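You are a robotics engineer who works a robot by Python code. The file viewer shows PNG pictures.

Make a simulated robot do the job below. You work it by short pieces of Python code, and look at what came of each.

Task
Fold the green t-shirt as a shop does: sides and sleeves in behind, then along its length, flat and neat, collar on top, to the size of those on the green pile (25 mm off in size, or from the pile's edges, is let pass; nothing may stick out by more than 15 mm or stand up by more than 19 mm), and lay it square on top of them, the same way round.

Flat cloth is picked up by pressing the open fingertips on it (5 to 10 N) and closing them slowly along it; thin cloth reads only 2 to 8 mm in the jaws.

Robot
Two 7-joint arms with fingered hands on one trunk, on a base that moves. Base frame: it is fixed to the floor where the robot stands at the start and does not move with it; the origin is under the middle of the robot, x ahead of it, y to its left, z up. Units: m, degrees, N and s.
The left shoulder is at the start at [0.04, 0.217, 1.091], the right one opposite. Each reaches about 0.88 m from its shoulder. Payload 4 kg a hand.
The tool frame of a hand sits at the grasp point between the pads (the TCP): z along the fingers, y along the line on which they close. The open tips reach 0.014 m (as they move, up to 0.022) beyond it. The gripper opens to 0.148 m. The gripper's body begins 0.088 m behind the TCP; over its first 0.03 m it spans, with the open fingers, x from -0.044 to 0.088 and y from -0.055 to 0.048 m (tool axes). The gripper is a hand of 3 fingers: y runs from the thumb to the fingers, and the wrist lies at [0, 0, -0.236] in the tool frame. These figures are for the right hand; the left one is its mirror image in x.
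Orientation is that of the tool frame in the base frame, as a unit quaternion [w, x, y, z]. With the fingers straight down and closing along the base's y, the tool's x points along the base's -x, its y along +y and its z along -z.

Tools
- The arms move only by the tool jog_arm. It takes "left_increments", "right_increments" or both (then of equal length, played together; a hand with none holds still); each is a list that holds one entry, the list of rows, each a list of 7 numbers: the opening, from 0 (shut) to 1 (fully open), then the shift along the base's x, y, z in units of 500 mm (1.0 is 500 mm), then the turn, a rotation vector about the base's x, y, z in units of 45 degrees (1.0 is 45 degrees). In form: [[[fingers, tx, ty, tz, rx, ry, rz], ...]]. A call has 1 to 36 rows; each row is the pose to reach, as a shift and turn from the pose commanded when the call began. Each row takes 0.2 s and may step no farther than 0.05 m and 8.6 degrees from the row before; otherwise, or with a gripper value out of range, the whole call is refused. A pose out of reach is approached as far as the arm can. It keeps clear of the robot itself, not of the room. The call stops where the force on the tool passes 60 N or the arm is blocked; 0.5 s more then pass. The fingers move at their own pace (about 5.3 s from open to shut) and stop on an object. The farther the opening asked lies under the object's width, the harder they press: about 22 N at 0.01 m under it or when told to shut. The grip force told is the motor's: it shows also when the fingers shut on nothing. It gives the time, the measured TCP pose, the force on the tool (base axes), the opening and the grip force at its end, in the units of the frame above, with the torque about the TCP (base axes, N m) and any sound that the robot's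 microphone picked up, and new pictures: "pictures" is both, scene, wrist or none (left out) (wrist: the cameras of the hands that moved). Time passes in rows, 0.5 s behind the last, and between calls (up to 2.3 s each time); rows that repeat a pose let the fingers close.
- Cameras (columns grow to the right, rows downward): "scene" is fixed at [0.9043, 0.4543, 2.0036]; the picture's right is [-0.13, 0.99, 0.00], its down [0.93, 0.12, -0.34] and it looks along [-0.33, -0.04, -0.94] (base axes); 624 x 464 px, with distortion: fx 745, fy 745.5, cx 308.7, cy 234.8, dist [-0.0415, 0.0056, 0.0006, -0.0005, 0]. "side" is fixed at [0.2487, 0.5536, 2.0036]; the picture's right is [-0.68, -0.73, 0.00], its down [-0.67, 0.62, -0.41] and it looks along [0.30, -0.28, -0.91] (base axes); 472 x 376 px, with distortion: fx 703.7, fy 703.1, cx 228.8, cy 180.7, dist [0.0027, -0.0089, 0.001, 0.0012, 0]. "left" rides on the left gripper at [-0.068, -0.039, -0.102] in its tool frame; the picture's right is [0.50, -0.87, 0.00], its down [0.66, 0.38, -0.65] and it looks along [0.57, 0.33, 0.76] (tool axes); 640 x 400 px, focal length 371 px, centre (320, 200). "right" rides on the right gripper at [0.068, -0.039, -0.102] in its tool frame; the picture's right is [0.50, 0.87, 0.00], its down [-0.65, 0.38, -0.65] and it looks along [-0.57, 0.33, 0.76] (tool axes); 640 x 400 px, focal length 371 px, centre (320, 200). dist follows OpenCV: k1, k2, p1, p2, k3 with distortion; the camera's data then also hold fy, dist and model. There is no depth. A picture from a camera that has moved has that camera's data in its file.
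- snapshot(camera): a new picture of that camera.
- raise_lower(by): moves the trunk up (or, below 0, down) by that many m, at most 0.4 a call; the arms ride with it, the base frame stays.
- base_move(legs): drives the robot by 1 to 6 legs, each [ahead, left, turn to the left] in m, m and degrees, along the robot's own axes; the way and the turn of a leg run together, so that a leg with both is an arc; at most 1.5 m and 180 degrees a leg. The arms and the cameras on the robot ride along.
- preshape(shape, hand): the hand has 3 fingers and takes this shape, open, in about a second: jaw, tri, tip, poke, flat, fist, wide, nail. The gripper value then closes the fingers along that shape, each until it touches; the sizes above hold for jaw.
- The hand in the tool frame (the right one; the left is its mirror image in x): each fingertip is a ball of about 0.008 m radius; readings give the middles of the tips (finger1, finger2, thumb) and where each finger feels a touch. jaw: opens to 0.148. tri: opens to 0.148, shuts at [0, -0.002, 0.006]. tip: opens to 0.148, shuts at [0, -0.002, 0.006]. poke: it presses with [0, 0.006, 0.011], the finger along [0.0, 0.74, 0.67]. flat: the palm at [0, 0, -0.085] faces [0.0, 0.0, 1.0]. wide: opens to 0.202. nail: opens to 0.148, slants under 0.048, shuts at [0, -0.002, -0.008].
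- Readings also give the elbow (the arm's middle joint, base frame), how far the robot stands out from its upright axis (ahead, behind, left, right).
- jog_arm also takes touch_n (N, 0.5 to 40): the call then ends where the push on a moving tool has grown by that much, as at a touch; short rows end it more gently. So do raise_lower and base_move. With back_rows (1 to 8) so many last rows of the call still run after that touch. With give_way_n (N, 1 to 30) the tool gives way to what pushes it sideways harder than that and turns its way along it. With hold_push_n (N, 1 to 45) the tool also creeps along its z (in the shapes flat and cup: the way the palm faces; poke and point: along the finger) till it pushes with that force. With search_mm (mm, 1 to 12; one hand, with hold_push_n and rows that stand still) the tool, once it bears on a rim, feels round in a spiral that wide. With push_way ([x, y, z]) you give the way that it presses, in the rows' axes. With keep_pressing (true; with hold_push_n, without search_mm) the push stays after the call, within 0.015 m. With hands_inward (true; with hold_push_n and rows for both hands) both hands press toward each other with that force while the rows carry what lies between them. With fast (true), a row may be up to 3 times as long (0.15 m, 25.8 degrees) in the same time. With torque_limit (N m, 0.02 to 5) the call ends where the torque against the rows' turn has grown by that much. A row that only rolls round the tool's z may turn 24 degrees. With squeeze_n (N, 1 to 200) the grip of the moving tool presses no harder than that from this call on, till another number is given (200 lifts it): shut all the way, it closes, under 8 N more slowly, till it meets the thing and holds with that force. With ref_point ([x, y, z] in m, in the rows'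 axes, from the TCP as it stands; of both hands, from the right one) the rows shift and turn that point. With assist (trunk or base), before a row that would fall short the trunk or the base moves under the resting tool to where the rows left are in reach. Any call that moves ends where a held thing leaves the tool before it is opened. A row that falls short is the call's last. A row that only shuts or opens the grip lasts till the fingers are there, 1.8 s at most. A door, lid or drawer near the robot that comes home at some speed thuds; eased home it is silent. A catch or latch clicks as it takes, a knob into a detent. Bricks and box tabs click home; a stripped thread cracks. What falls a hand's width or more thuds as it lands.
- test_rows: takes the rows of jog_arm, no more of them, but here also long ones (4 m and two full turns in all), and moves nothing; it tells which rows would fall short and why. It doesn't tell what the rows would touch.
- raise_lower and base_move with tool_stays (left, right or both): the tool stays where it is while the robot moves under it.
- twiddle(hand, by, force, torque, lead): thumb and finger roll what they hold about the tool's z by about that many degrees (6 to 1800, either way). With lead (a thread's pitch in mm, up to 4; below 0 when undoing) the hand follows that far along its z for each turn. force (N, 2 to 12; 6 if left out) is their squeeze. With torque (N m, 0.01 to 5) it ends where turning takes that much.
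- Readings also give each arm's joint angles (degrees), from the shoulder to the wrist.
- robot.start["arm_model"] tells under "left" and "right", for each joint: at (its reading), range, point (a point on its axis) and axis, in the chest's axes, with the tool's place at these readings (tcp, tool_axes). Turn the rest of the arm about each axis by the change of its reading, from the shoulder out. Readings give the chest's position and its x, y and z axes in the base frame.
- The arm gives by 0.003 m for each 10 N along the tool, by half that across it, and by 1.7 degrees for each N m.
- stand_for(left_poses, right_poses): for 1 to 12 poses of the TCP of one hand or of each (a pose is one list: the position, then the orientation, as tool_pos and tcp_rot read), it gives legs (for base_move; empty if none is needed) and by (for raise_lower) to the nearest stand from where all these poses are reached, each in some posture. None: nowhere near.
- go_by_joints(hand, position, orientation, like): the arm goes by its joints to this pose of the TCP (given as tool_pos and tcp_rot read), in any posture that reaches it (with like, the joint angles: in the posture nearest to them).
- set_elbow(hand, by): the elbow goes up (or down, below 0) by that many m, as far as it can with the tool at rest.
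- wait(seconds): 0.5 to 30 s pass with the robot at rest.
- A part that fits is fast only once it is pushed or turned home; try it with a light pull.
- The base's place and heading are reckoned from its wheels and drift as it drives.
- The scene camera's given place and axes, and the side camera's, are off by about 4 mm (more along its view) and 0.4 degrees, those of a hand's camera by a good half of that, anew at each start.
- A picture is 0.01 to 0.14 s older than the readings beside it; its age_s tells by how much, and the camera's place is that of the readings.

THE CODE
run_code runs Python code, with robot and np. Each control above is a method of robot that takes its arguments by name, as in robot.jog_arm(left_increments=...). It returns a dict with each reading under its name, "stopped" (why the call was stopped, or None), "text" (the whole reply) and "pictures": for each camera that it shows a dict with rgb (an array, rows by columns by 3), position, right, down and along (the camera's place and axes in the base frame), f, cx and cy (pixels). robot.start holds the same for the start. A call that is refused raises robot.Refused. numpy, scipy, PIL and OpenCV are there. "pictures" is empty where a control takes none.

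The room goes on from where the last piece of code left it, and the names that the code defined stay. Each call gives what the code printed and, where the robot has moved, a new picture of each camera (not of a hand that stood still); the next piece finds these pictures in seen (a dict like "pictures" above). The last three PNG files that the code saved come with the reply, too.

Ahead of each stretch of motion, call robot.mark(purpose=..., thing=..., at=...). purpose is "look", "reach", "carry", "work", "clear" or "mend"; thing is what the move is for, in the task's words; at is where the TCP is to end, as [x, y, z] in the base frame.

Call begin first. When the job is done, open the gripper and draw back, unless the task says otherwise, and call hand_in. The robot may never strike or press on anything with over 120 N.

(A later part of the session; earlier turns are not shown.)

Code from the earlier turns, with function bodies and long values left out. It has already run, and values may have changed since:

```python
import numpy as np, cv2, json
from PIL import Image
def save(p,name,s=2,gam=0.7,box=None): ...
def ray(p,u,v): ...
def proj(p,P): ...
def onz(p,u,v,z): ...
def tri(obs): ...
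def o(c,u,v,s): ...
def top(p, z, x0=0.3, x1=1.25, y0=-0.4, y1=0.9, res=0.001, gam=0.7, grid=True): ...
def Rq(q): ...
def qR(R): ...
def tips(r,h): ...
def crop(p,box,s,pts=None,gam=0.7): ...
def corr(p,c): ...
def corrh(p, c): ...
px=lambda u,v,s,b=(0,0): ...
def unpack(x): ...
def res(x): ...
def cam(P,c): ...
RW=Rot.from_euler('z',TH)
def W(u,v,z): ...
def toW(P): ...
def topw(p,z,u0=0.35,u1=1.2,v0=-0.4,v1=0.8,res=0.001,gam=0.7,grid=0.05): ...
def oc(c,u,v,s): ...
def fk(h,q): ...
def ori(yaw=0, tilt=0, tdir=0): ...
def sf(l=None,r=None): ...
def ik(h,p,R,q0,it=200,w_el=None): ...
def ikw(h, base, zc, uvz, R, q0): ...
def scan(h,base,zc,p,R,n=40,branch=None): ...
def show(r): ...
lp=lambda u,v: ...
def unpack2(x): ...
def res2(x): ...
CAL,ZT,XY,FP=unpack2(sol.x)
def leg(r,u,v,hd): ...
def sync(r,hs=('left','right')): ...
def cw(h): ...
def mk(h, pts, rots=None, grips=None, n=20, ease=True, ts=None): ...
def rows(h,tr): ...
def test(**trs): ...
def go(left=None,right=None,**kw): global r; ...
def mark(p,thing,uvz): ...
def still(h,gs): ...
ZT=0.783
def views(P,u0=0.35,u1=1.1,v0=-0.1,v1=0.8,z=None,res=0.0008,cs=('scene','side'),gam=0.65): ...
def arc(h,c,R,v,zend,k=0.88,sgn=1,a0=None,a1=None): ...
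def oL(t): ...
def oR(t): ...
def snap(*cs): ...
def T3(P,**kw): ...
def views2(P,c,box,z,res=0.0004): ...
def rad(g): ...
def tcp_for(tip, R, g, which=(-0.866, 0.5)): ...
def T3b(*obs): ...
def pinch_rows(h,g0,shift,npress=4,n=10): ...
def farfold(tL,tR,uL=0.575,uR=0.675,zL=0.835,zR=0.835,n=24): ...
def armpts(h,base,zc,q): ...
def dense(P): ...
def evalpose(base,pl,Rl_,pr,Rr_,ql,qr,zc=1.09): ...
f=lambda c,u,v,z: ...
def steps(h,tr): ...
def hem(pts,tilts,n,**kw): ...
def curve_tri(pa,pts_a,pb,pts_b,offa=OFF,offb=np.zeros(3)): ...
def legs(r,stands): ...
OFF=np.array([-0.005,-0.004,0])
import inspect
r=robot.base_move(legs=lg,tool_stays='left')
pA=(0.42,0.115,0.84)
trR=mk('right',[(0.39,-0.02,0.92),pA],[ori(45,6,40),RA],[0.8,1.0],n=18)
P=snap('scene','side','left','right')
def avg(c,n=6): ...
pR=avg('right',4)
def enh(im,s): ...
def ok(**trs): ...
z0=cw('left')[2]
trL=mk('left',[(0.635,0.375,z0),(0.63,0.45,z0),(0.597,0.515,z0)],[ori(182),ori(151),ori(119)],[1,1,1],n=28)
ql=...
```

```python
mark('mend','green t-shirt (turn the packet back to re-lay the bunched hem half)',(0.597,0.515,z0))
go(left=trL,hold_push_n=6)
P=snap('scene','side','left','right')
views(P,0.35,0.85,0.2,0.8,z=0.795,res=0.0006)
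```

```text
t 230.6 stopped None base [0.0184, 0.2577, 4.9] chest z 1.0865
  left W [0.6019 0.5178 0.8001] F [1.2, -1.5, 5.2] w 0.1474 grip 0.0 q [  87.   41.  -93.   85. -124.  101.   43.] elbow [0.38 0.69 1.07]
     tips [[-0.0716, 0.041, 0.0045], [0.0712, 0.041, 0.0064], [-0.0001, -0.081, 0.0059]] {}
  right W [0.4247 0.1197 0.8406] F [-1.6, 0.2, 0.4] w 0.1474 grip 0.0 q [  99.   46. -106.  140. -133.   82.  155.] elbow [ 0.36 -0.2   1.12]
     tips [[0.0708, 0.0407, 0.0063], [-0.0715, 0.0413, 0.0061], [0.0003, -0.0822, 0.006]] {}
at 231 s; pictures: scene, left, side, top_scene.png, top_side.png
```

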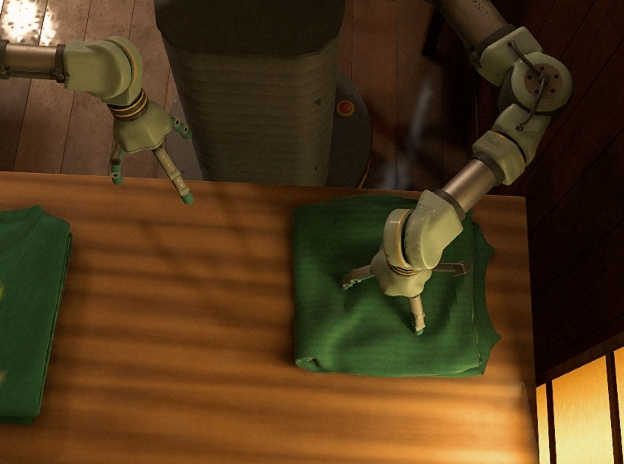

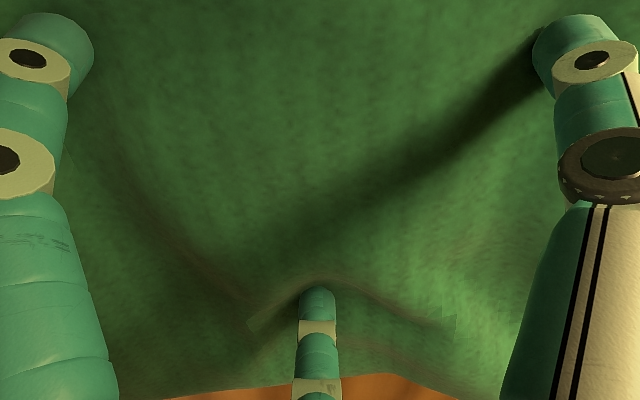

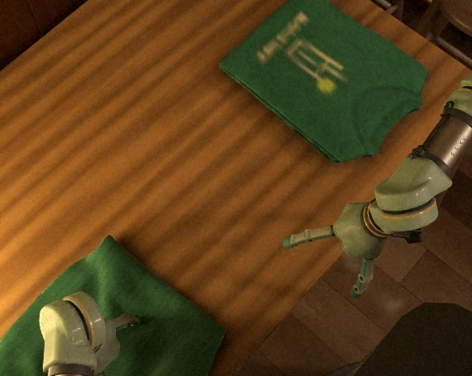

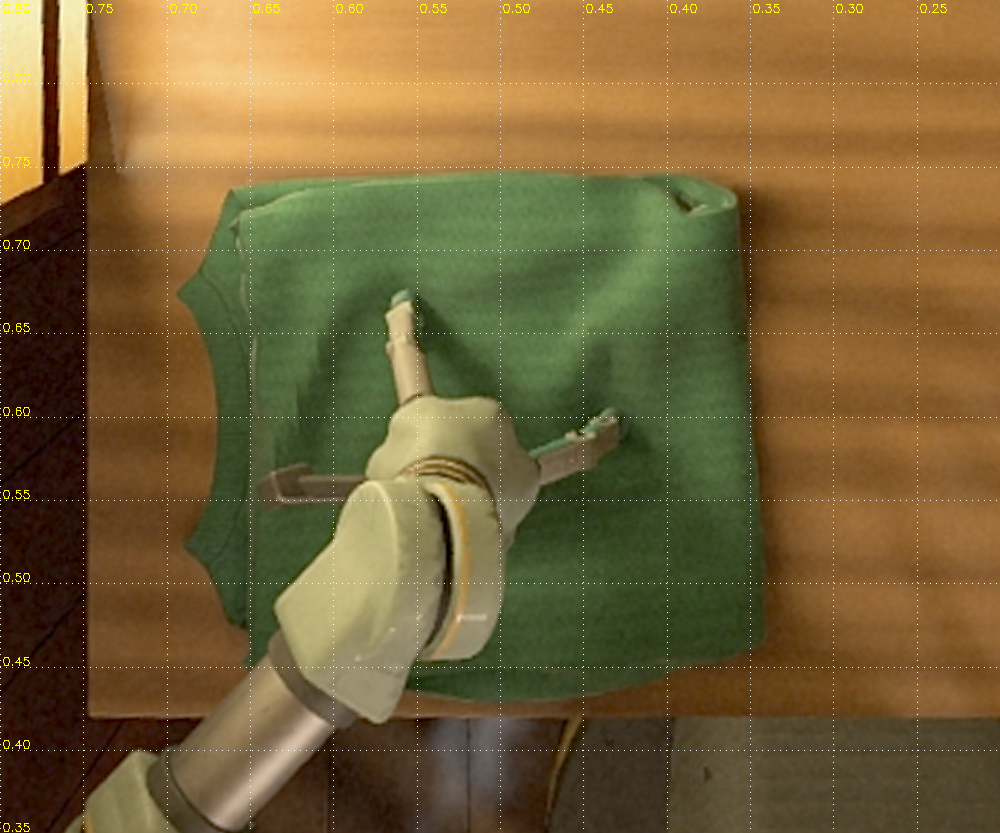

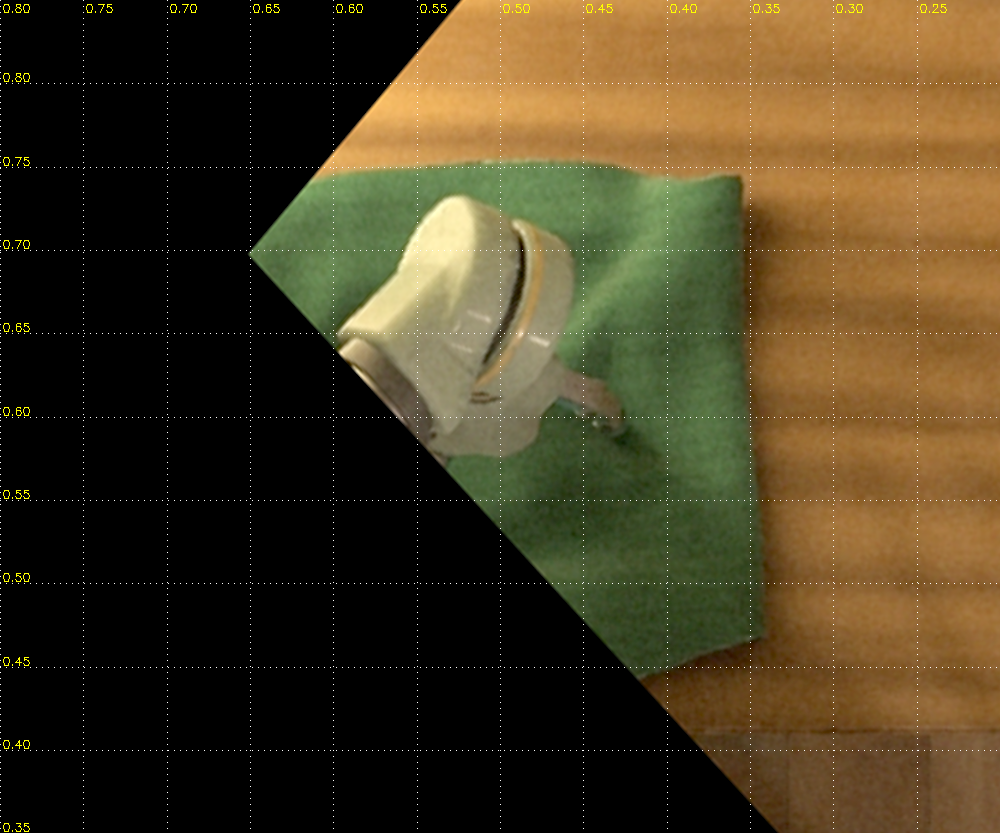

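```python
ql0=np.array(r['left_joint angles']);qr0=np.array([95,20,-95,60,-125,100,40.])
for base in [(0.152,0.25,44),(0.152,0.28,44),(0.152,0.31,44),(0.152,0.30,38)]:
    print(base)
    for pl,pr in [((0.48,0.63,0.80),(0.69,0.63,0.80)),((0.48,0.53,0.98),(0.69,0.53,0.98)),((0.48,0.40,0.80),(0.69,0.40,0.80))]:
        ql,qr,s=evalpose(base,pl,ori(120),pr,ori(120),ql0,qr0);print('  ',ql.round(),qr.round(),s)
```

```text
(0.152, 0.25, 44)
   [  87.   19.  -96.   93. -124.  100.   30.] [  87.    7.  -97.   43. -118.  100.   19.] err 0.000 0.000 arms 0.201 column 0.253 0.249 Lelbow v 0.74
   [ 105.   10.  -86.   98. -113.  115.   36.] [ 107.   26.  -97.   73. -115.  116.   22.] err 0.000 0.000 arms 0.209 column 0.214 0.353 Lelbow v 0.70
   [  84.   -5.  -95.  103. -130.  106.   62.] [  88.   49.  -98.  103. -123.   98.   39.] err 0.000 0.000 arms 0.210 column 0.119 0.315 Lelbow v 0.64
(0.152, 0.28, 44)
   [  87.   16.  -96.   96. -125.  100.   35.] [  87.   15.  -96.   56. -119.   99.   25.] err 0.000 0.000 arms 0.206 column 0.239 0.271 Lelbow v 0.77
   [ 105.    7.  -85.   99. -113.  116.   41.] [ 107.   31.  -97.   80. -115.  116.   24.] err 0.000 0.000 arms 0.210 column 0.195 0.358 Lelbow v 0.72
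   [  84.   -9.  -95.  103. -131.  106.   64.] [  88.   53.  -98.  107. -124.   98.   38.] err 0.000 0.000 arms 0.210 column 0.106 0.309 Lelbow v 0.65
(0.152, 0.31, 44)
   [  86.   14.  -96.   99. -126.  101.   40.] [  87.   21.  -96.   66. -120.   99.   29.] err 0.000 0.000 arms 0.209 column 0.226 0.289 Lelbow v 0.79
   [ 104.    4.  -84.  100. -113.  116.   45.] [ 108.   36.  -97.   87. -115.  117.   25.] err 0.000 0.000 arms 0.210 column 0.175 0.345 Lelbow v 0.74
   [  83.  -13.  -95.  101. -131.  107.   67.] [  88.   58.  -99.  111. -124.   97.   38.] err 0.000 0.000 arms 0.210 column 0.097 0.305 Lelbow v 0.65
(0.152, 0.3, 38)
   [  86.   22.  -95.  104. -126.  101.   42.] [  87.    8.  -97.   52. -118.  100.   22.] err 0.000 0.000 arms 0.204 column 0.233 0.252 Lelbow v 0.80
   [ 104.   11.  -84.  105. -113.  117.   48.] [ 107.   26.  -96.   78. -114.  116.   21.] err 0.000 0.000 arms 0.209 column 0.186 0.352 Lelbow v 0.75
   [  83.   -6.  -94.  106. -132.  108.   70.] [  88.   47.  -98.  104. -123.   98.   35.] err 0.000 0.000 arms 0.210 column 0.100 0.304 Lelbow v 0.66
at 231 s; pictures: none, as the robot has not moved
```

```python
GP=0.28
trL=mk('left',[(0.592,0.52,0.835),(0.56,0.55,0.865)],[ori(119),ori(120)],[1.0,0.5],n=16,ts=[0,0.35,1])
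trR=mk('right',[(0.524,-0.02,0.88)],[ori(76)],[0.45],n=16)
assert ok(left=trL,right=trR)
mark('mend','green t-shirt (hem corners)',(0.48,0.63,0.80))
go(left=trL,right=trR)
lg=legs(r,[(0.148,0.245,44)]);print(lg)
r=robot.base_move(legs=lg,tool_stays='left');sync(r);show(r)
P=snap('scene','side','left','right')
Image.fromarray(np.vstack([crop(P['left'],(0,0,640,400),1.5),crop(P['right'],(0,0,640,400),1.5)])).save('hands.png')
```

```text
t 235.1 stopped None base [0.0184, 0.2577, 4.9] chest z 1.0861
  left W [0.5636 0.5554 0.8618] F [0.3, 0.3, 0.1] w 0.0737 grip 0.1 q [  94.   50.  -94.   95. -122.  108.   40.] elbow [0.34 0.73 1.1 ]
     tips [[-0.0387, 0.0222, 0.0064], [0.039, 0.0216, 0.0069], [0.0001, -0.0451, 0.0061]] {}
  right W [ 0.5288 -0.0148  0.8806] F [0.3, 0.2, 0.7] w 0.0655 grip 0.1 q [ 116.   46. -122.  104. -102.   87.   40.] elbow [ 0.33 -0.21  1.19]
     tips [[0.0354, 0.0207, 0.0061], [-0.0357, 0.0206, 0.0058], [0.0002, -0.0411, 0.0061]] {}
[[0.10485898337664692, -0.04929783943688812, 43.95]]
t 241.6 stopped None base [0.1337, 0.2598, 47.8] chest z 1.0861
  left W [0.5675 0.5492 0.8622] F [-0.1, 0.0, -0.1] w 0.0737 grip 0.1 q [  94.    2.  -94.   79. -119.  106.   29.] elbow [0.31 0.67 1.11]
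     tips [[-0.0387, 0.0222, 0.0064], [0.039, 0.0216, 0.0069], [0.0001, -0.0451, 0.0061]] {}
  right W [0.6965 0.3847 0.88  ] F [0.1, 0.0, 0.5] w 0.0655 grip 0.1 q [ 116.   46. -122.  104. -102.   88.   40.] elbow [0.68 0.11 1.19]
     tips [[0.0354, 0.0207, 0.0061], [-0.0357, 0.0206, 0.0058], [0.0002, -0.0411, 0.0061]] {}
at 242 s; pictures: scene, right, left, side, hands.png
```

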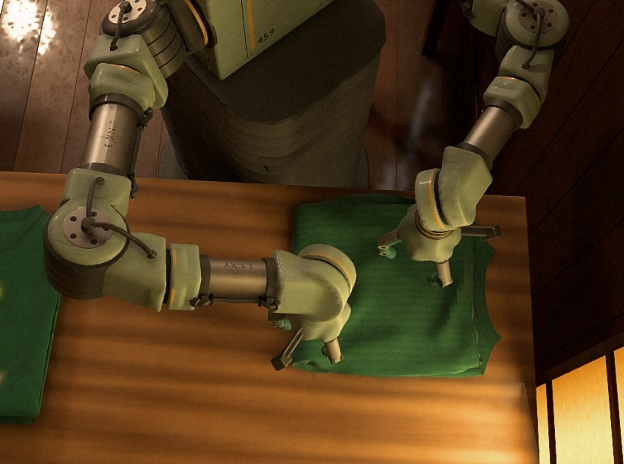

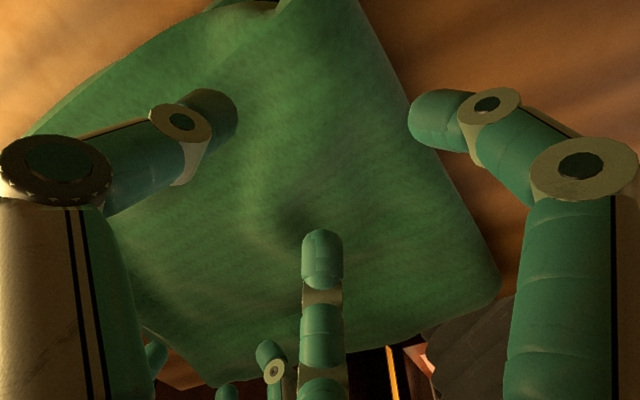

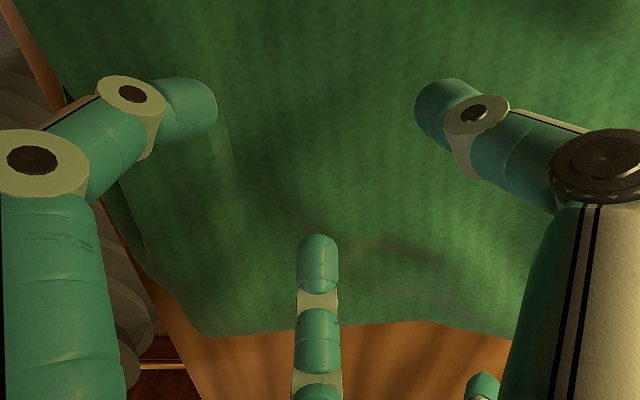

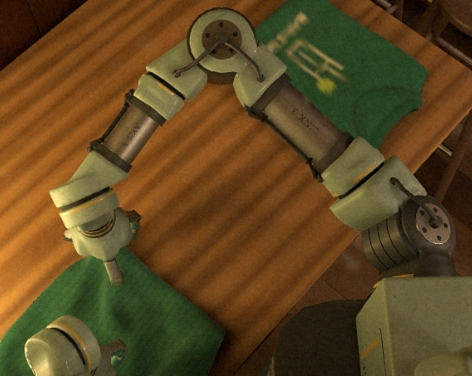

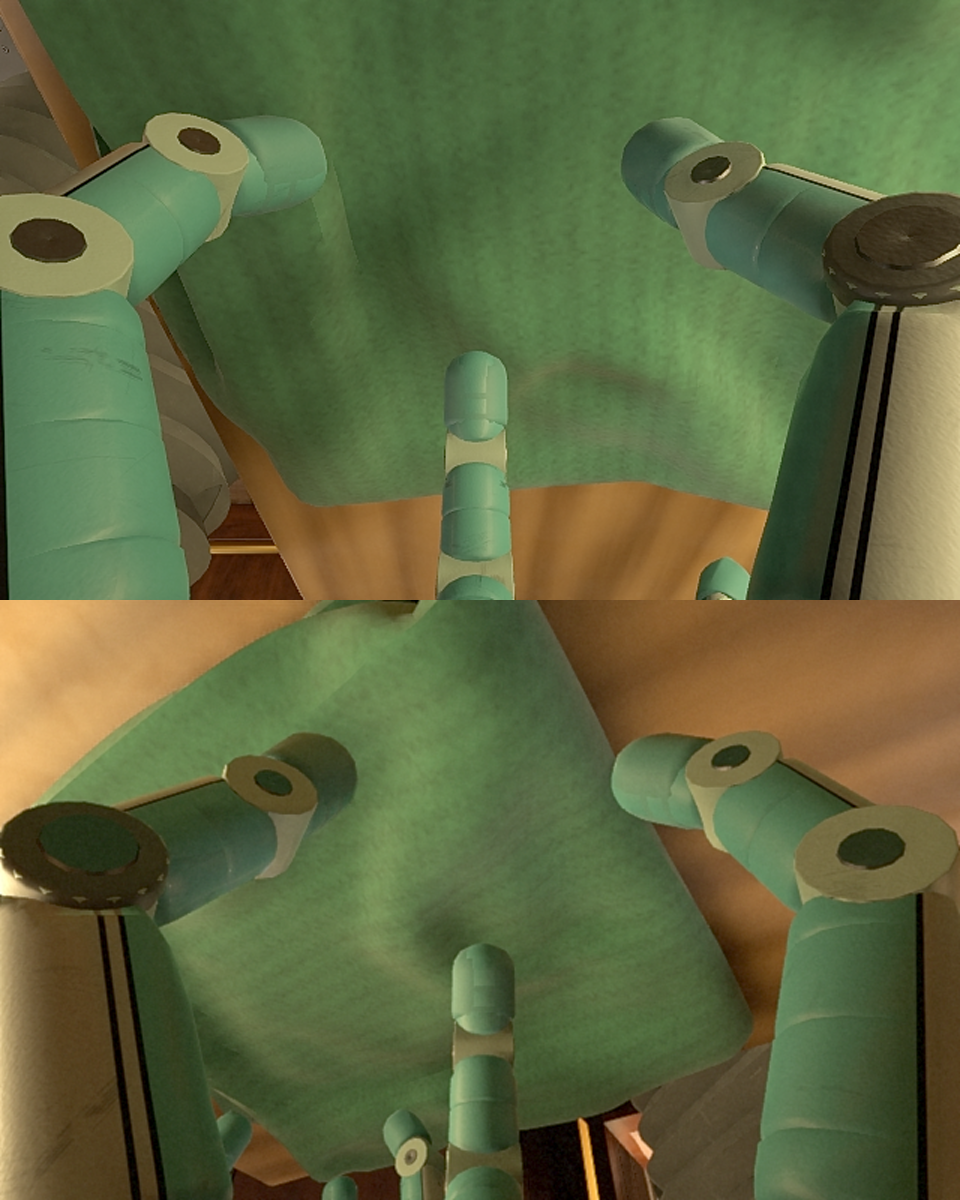

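```python
def shifted(p,off=None):
    q=dict(p);q['position']=np.array(p['position'])+RW.apply(OFF if off is None else off);return q
def tipimg(P,c,hs=('left','right'),half=45,s=6):
    ims=[]
    for h in hs:
        T=tips(r,h)+RW.apply(OFF);uv=proj(cam(P,c),T).mean(0).round().astype(int)
        H,Wd=P[c]['rgb'].shape[:2];x=int(np.clip(uv[0],half,Wd-half));y=int(np.clip(uv[1],half,H-half))
        ims.append(crop(cam(P,c),(x-half,y-half,x+half,y+half),s,T,0.6))
    return np.hstack(ims)
Image.fromarray(np.vstack([tipimg(P,'scene'),tipimg(P,'side')])).save('a.png')
edge=np.array([W(0.414,v,ZT) for v in np.arange(0.0,0.75,0.02)])
Image.fromarray(np.vstack([crop(shifted(cam(P,h)),(0,0,640,400),2,edge,0.6) for h in('left','right')])).save('b.png')
print(CAL.keys())
```

```text
dict_keys(['scene', 'side', 'right', 'left'])
at 242 s; pictures: a.png, b.png
```

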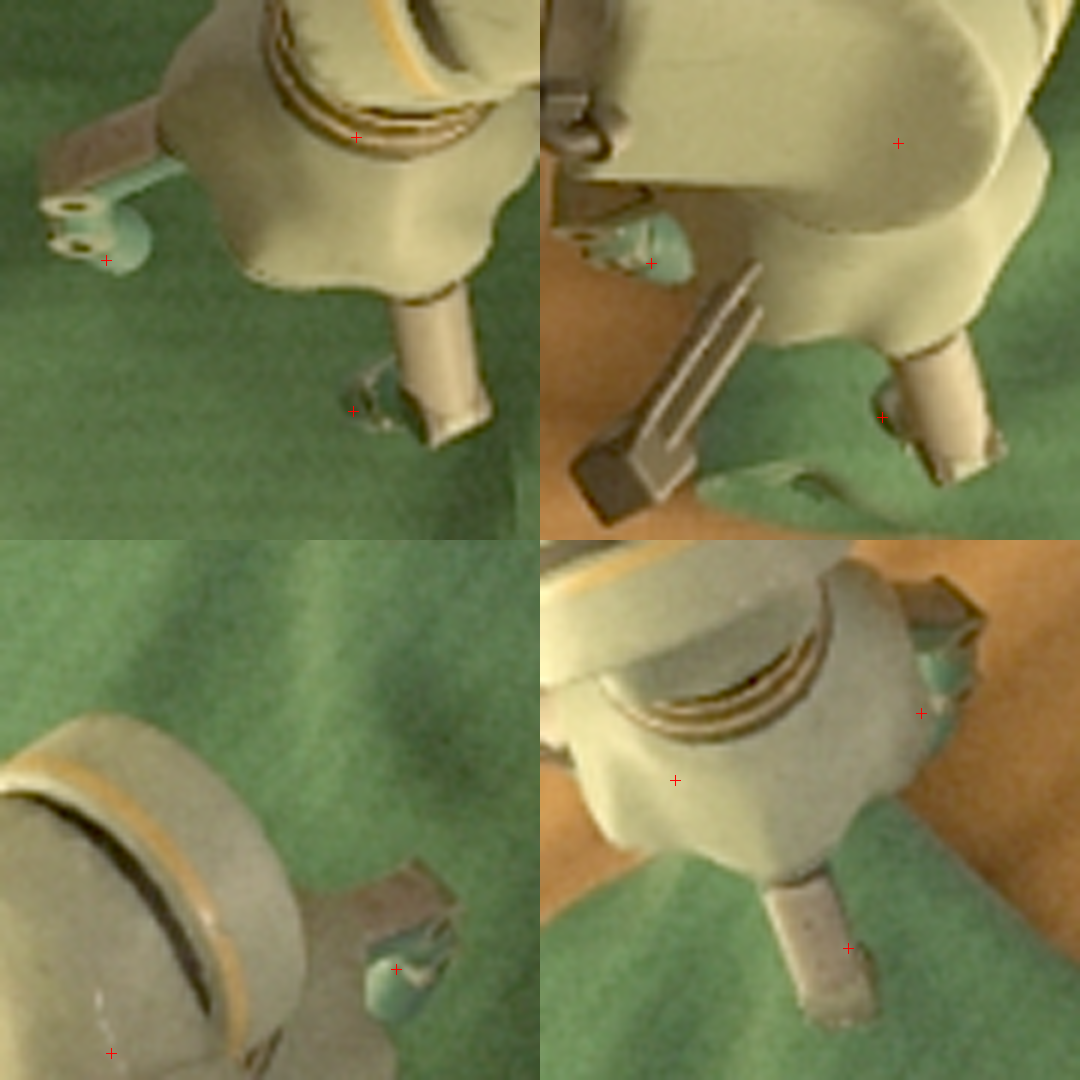

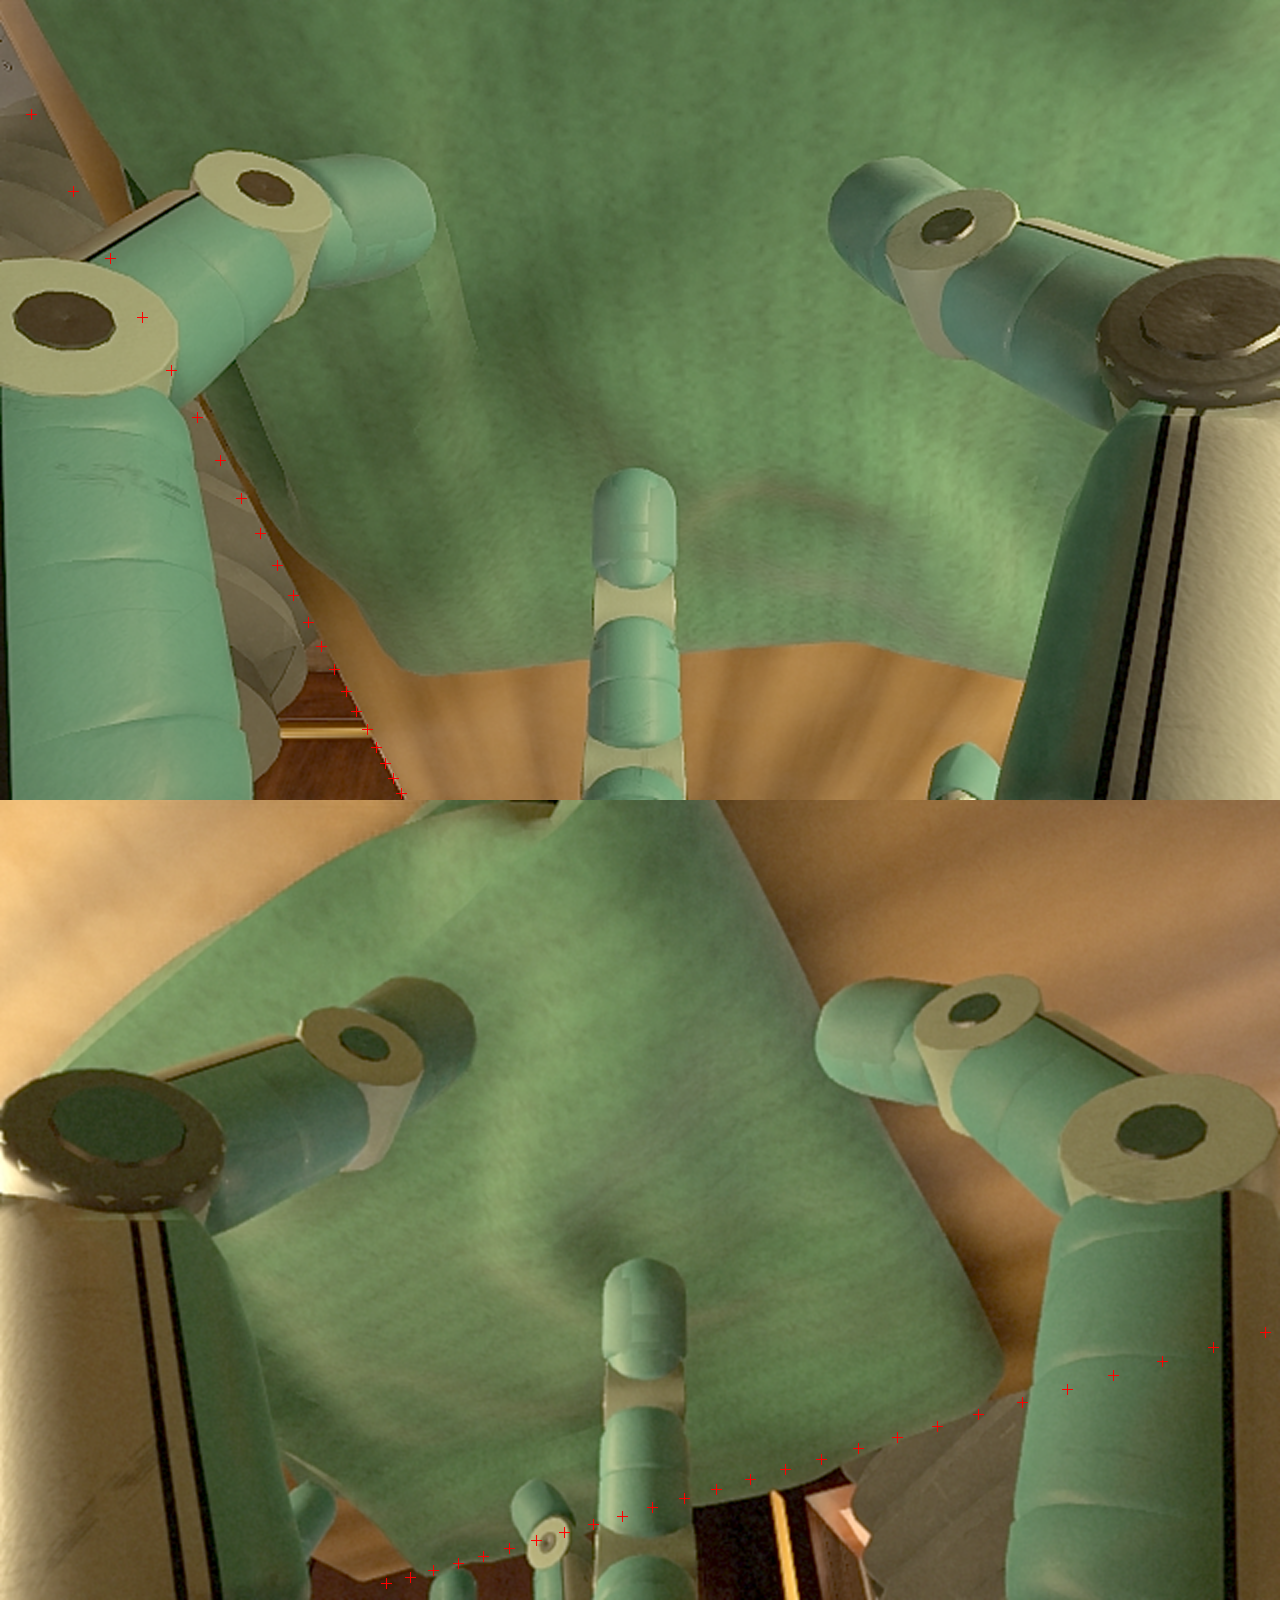

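```python
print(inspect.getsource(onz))
for uv in [(1,5),(56,112),(102,201),(155,305),(202,398)]:
    print(toW(onz(shifted(cam(P,'left')),uv,ZT)).round(4))
views(P,0.40,0.80,0.45,0.78,z=0.80,res=0.0004,cs=('scene',))
```

```text
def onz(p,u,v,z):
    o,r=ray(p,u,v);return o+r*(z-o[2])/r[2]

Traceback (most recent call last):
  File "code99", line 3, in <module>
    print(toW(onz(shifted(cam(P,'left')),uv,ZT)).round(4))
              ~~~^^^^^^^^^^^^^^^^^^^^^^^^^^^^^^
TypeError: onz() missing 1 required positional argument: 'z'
at 242 s; pictures: none, as the robot has not moved
```

```python
for uv in [(1,5),(56,112),(102,201),(155,305),(202,398)]:
    print(toW(onz(shifted(cam(P,'left')),*uv,ZT)).round(4))
views(P,0.40,0.80,0.45,0.78,z=0.80,res=0.0004,cs=('scene',))
```

```text
[0.4201 0.583  0.783 ]
[0.4196 0.5303 0.783 ]
[0.4191 0.4667 0.783 ]
[0.4176 0.3487 0.783 ]
[0.4147 0.1551 0.783 ]
at 242 s; pictures: top_scene.png
```

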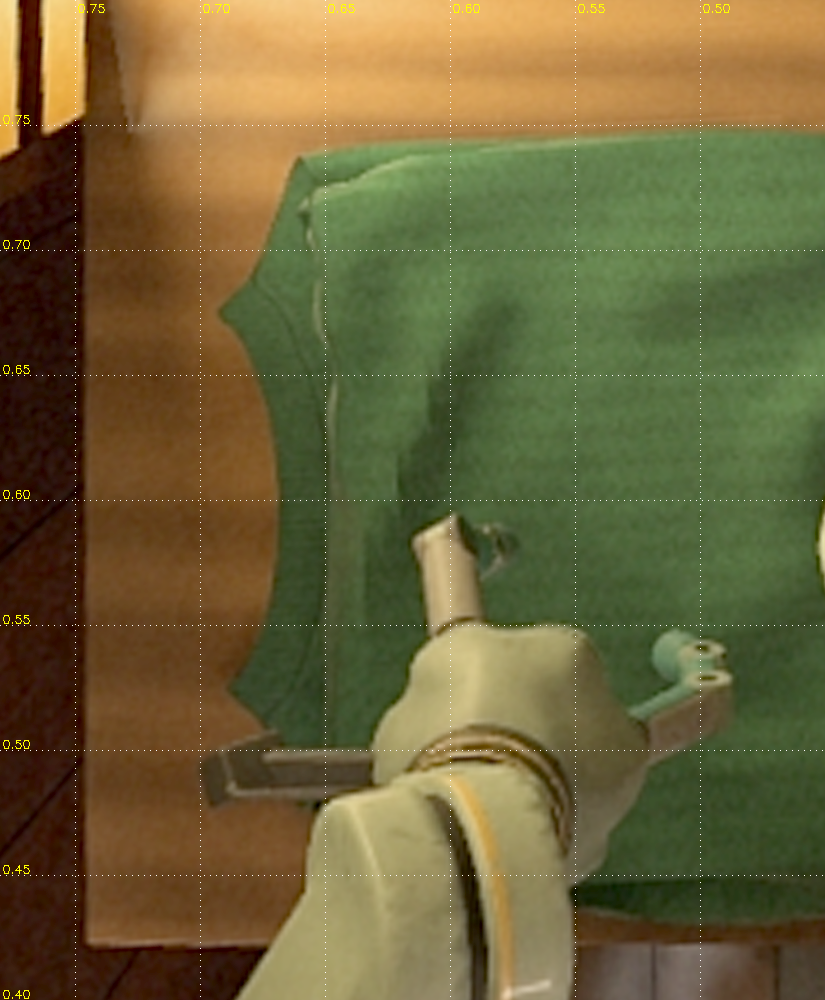

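```python
OFF[:]=[-0.011,-0.001,0]
GP=0.27
trL=mk('left',[(0.50,0.61,0.85),(0.486,0.625,0.826)],[ori(120),ori(120)],[0.33,GP],n=14,ts=[0,0.7,1])
trR=mk('right',[(0.69,0.58,0.86),(0.687,0.627,0.826)],[ori(120),ori(120)],[0.33,GP],n=14,ts=[0,0.7,1])
assert ok(left=trL,right=trR)
go(left=trL,right=trR)
P=snap('scene','side','left','right')
Image.fromarray(np.vstack([crop(P['left'],(0,0,640,400),1.5),crop(P['right'],(0,0,640,400),1.5)])).save('hands.png')
```

```text
t 245.9 stopped None base [0.1337, 0.2597, 47.8] chest z 1.0861
  left W [0.4962 0.6268 0.8264] F [0.4, -0.2, 0.4] w 0.0394 grip 0.0 q [  92.   18.  -96.   92. -120.  102.   30.] elbow [0.24 0.74 1.09]
     tips [[-0.0242, 0.0136, 0.006], [0.0239, 0.0141, 0.0058], [0.0001, -0.0281, 0.006]] {}
  right W [0.6975 0.6281 0.8262] F [0.2, -0.2, 0.3] w 0.0394 grip 0.0 q [  96.    5. -117.   42.  -93.   92.   19.] elbow [0.6  0.37 1.11]
     tips [[0.0237, 0.0129, 0.0061], [-0.0236, 0.0144, 0.0057], [-0.0002, -0.0274, 0.0059]] {}
at 246 s; pictures: scene, right, left, side, hands.png
```

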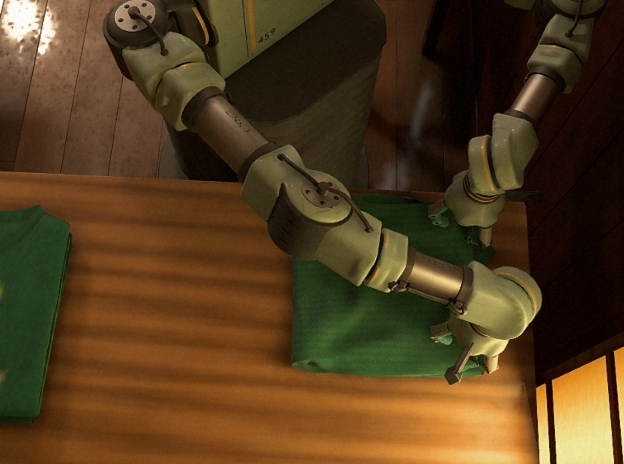

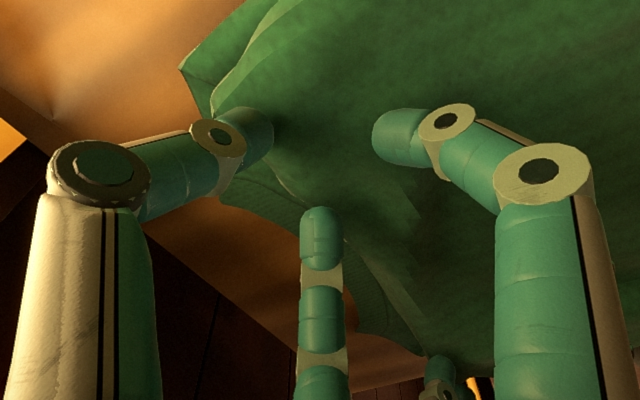

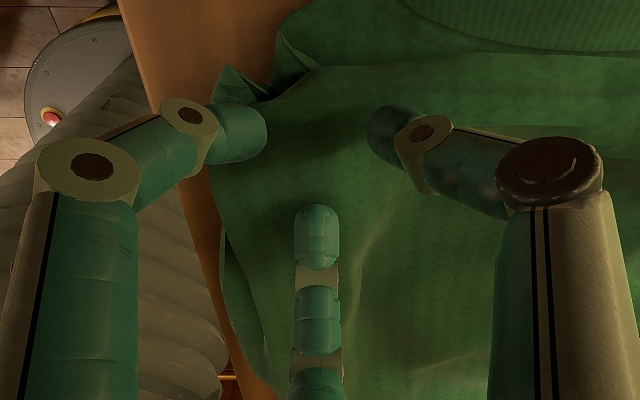

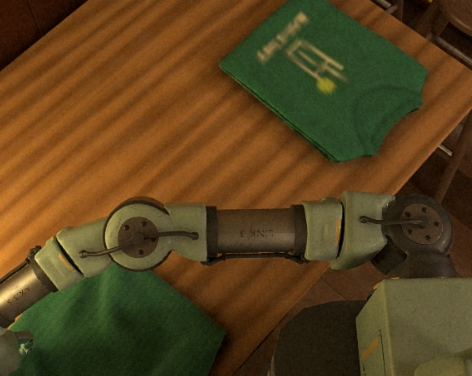

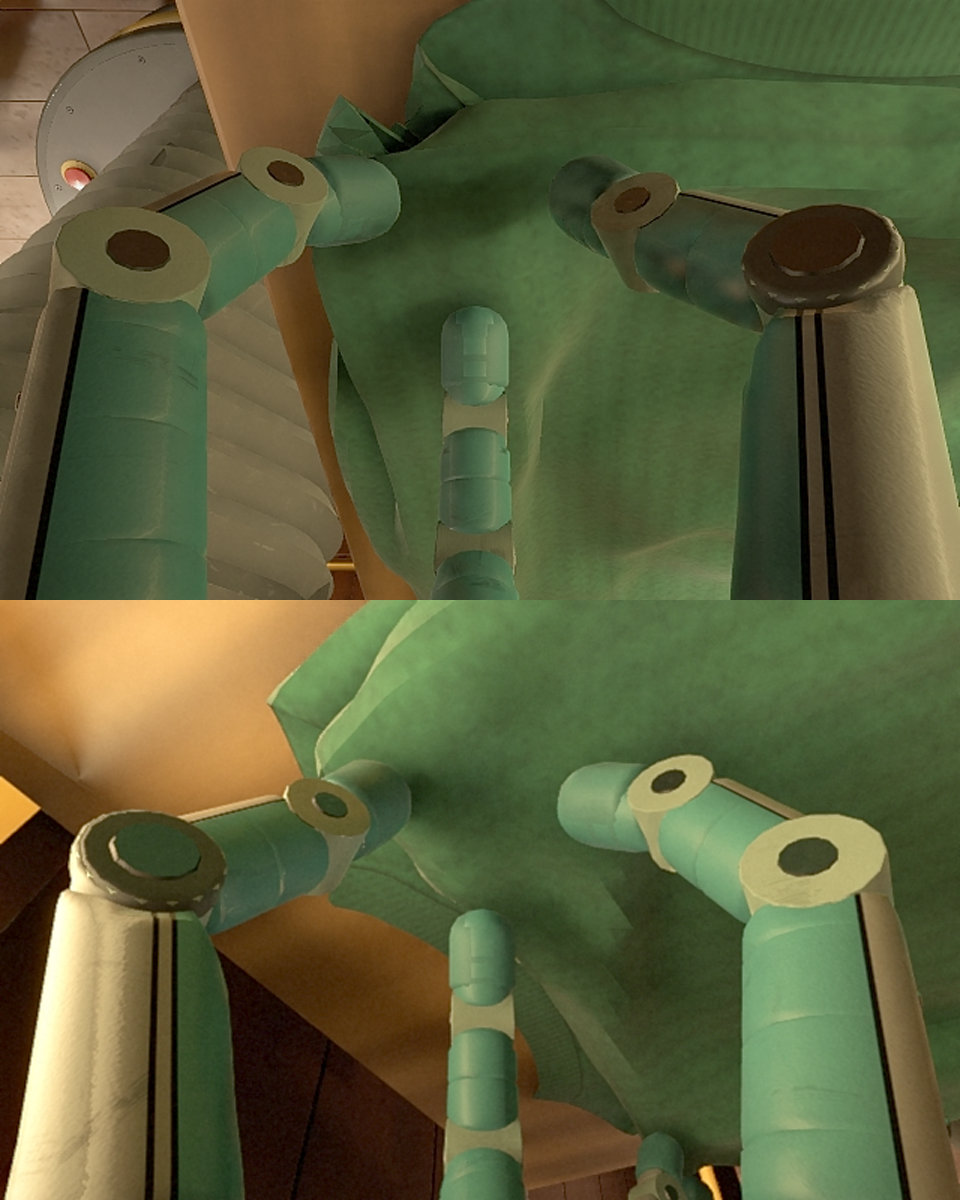

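```python
ims=[]
for h in('left','right'):
    T=tips(r,h);pts=[]
    for t in T:
        for z in(0.80,0.79): pts.append([t[0],t[1],z])
    ims.append(crop(cam(P,h),(120,0,520,300),3,np.array(pts),0.6))
Image.fromarray(np.vstack(ims)).save('a.png')
```

```text
at 246 s; pictures: a.png
```

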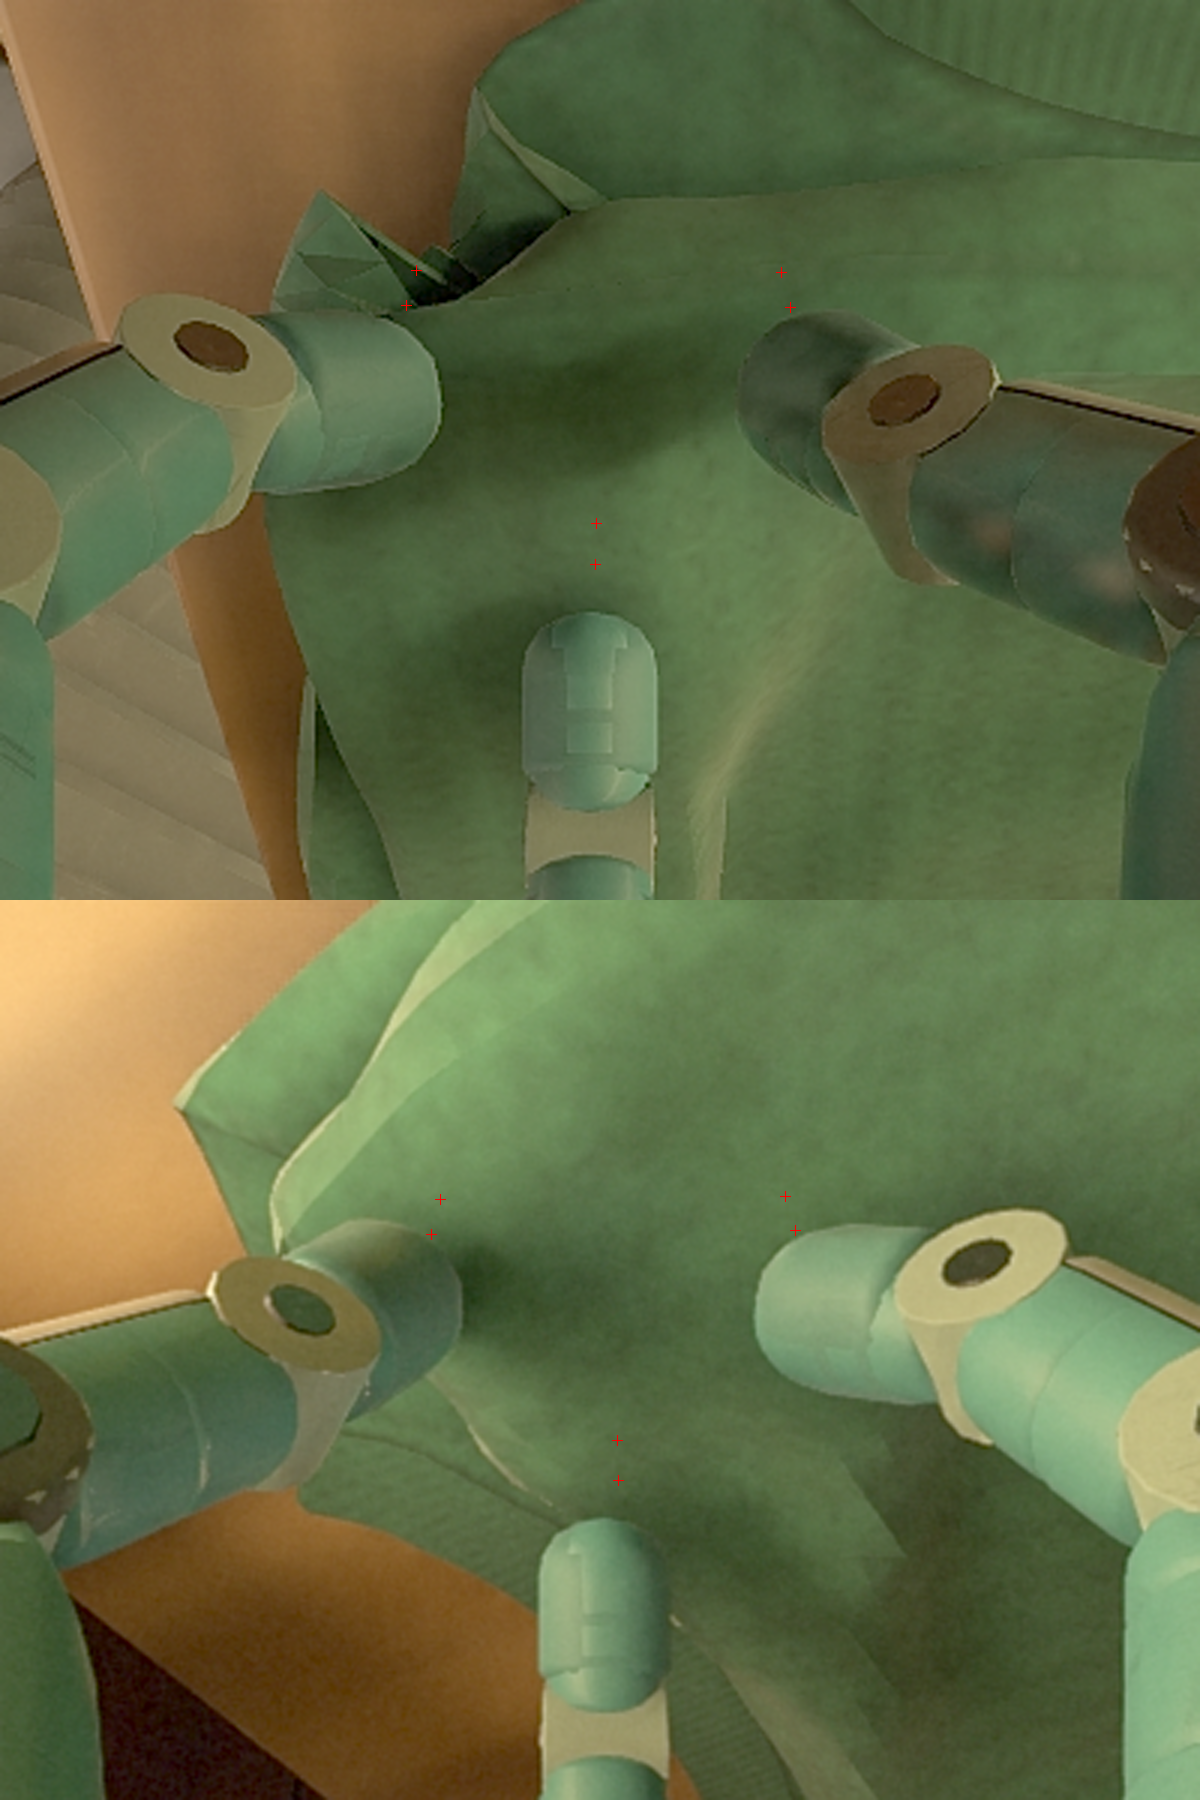

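```python
trL=mk('left',[(0.482,0.615,0.818),(0.482,0.615,0.8025)],None,[GP,GP],n=7,ts=[0,0.45,1])
trR=mk('right',[(0.691,0.630,0.818),(0.691,0.630,0.8025)],None,[GP,GP],n=7,ts=[0,0.45,1])
gs=list(np.linspace(GP,0,10))+[0,0]
trL+=[(trL[-1][0],trL[-1][1],g) for g in gs];trR+=[(trR[-1][0],trR[-1][1],g) for g in gs]
assert ok(left=trL,right=trR)
go(left=trL,right=trR)
P=snap('scene','side','left','right')
Image.fromarray(np.vstack([crop(P['left'],(0,0,640,400),1.8,gam=0.6),crop(P['right'],(0,0,640,400),1.8,gam=0.6)])).save('hands.png')
```

```text
t 250.5 stopped None base [0.1337, 0.2597, 47.8] chest z 1.0861
  left W [0.4922 0.6161 0.8033] F [1.3, -0.1, 2.5] w 0.0191 grip 21.6 q [  89.   18.  -97.   94. -122.  100.   32.] elbow [0.24 0.74 1.08]
     tips [[-0.0096, 0.0049, 0.002], [0.0081, 0.0038, 0.0022], [0.0004, -0.0107, 0.003]] {}
  right W [0.702  0.631  0.8032] F [-0.6, 0.0, 1.6] w 0.0175 grip 22.6 q [  93.    3. -117.   37.  -93.   92.   17.] elbow [0.59 0.37 1.1 ]
     tips [[0.0087, 0.0036, 0.0022], [-0.0077, 0.0049, 0.0015], [0.0003, -0.01, 0.0034]] {}
at 251 s; pictures: scene, right, left, side, hands.png
```

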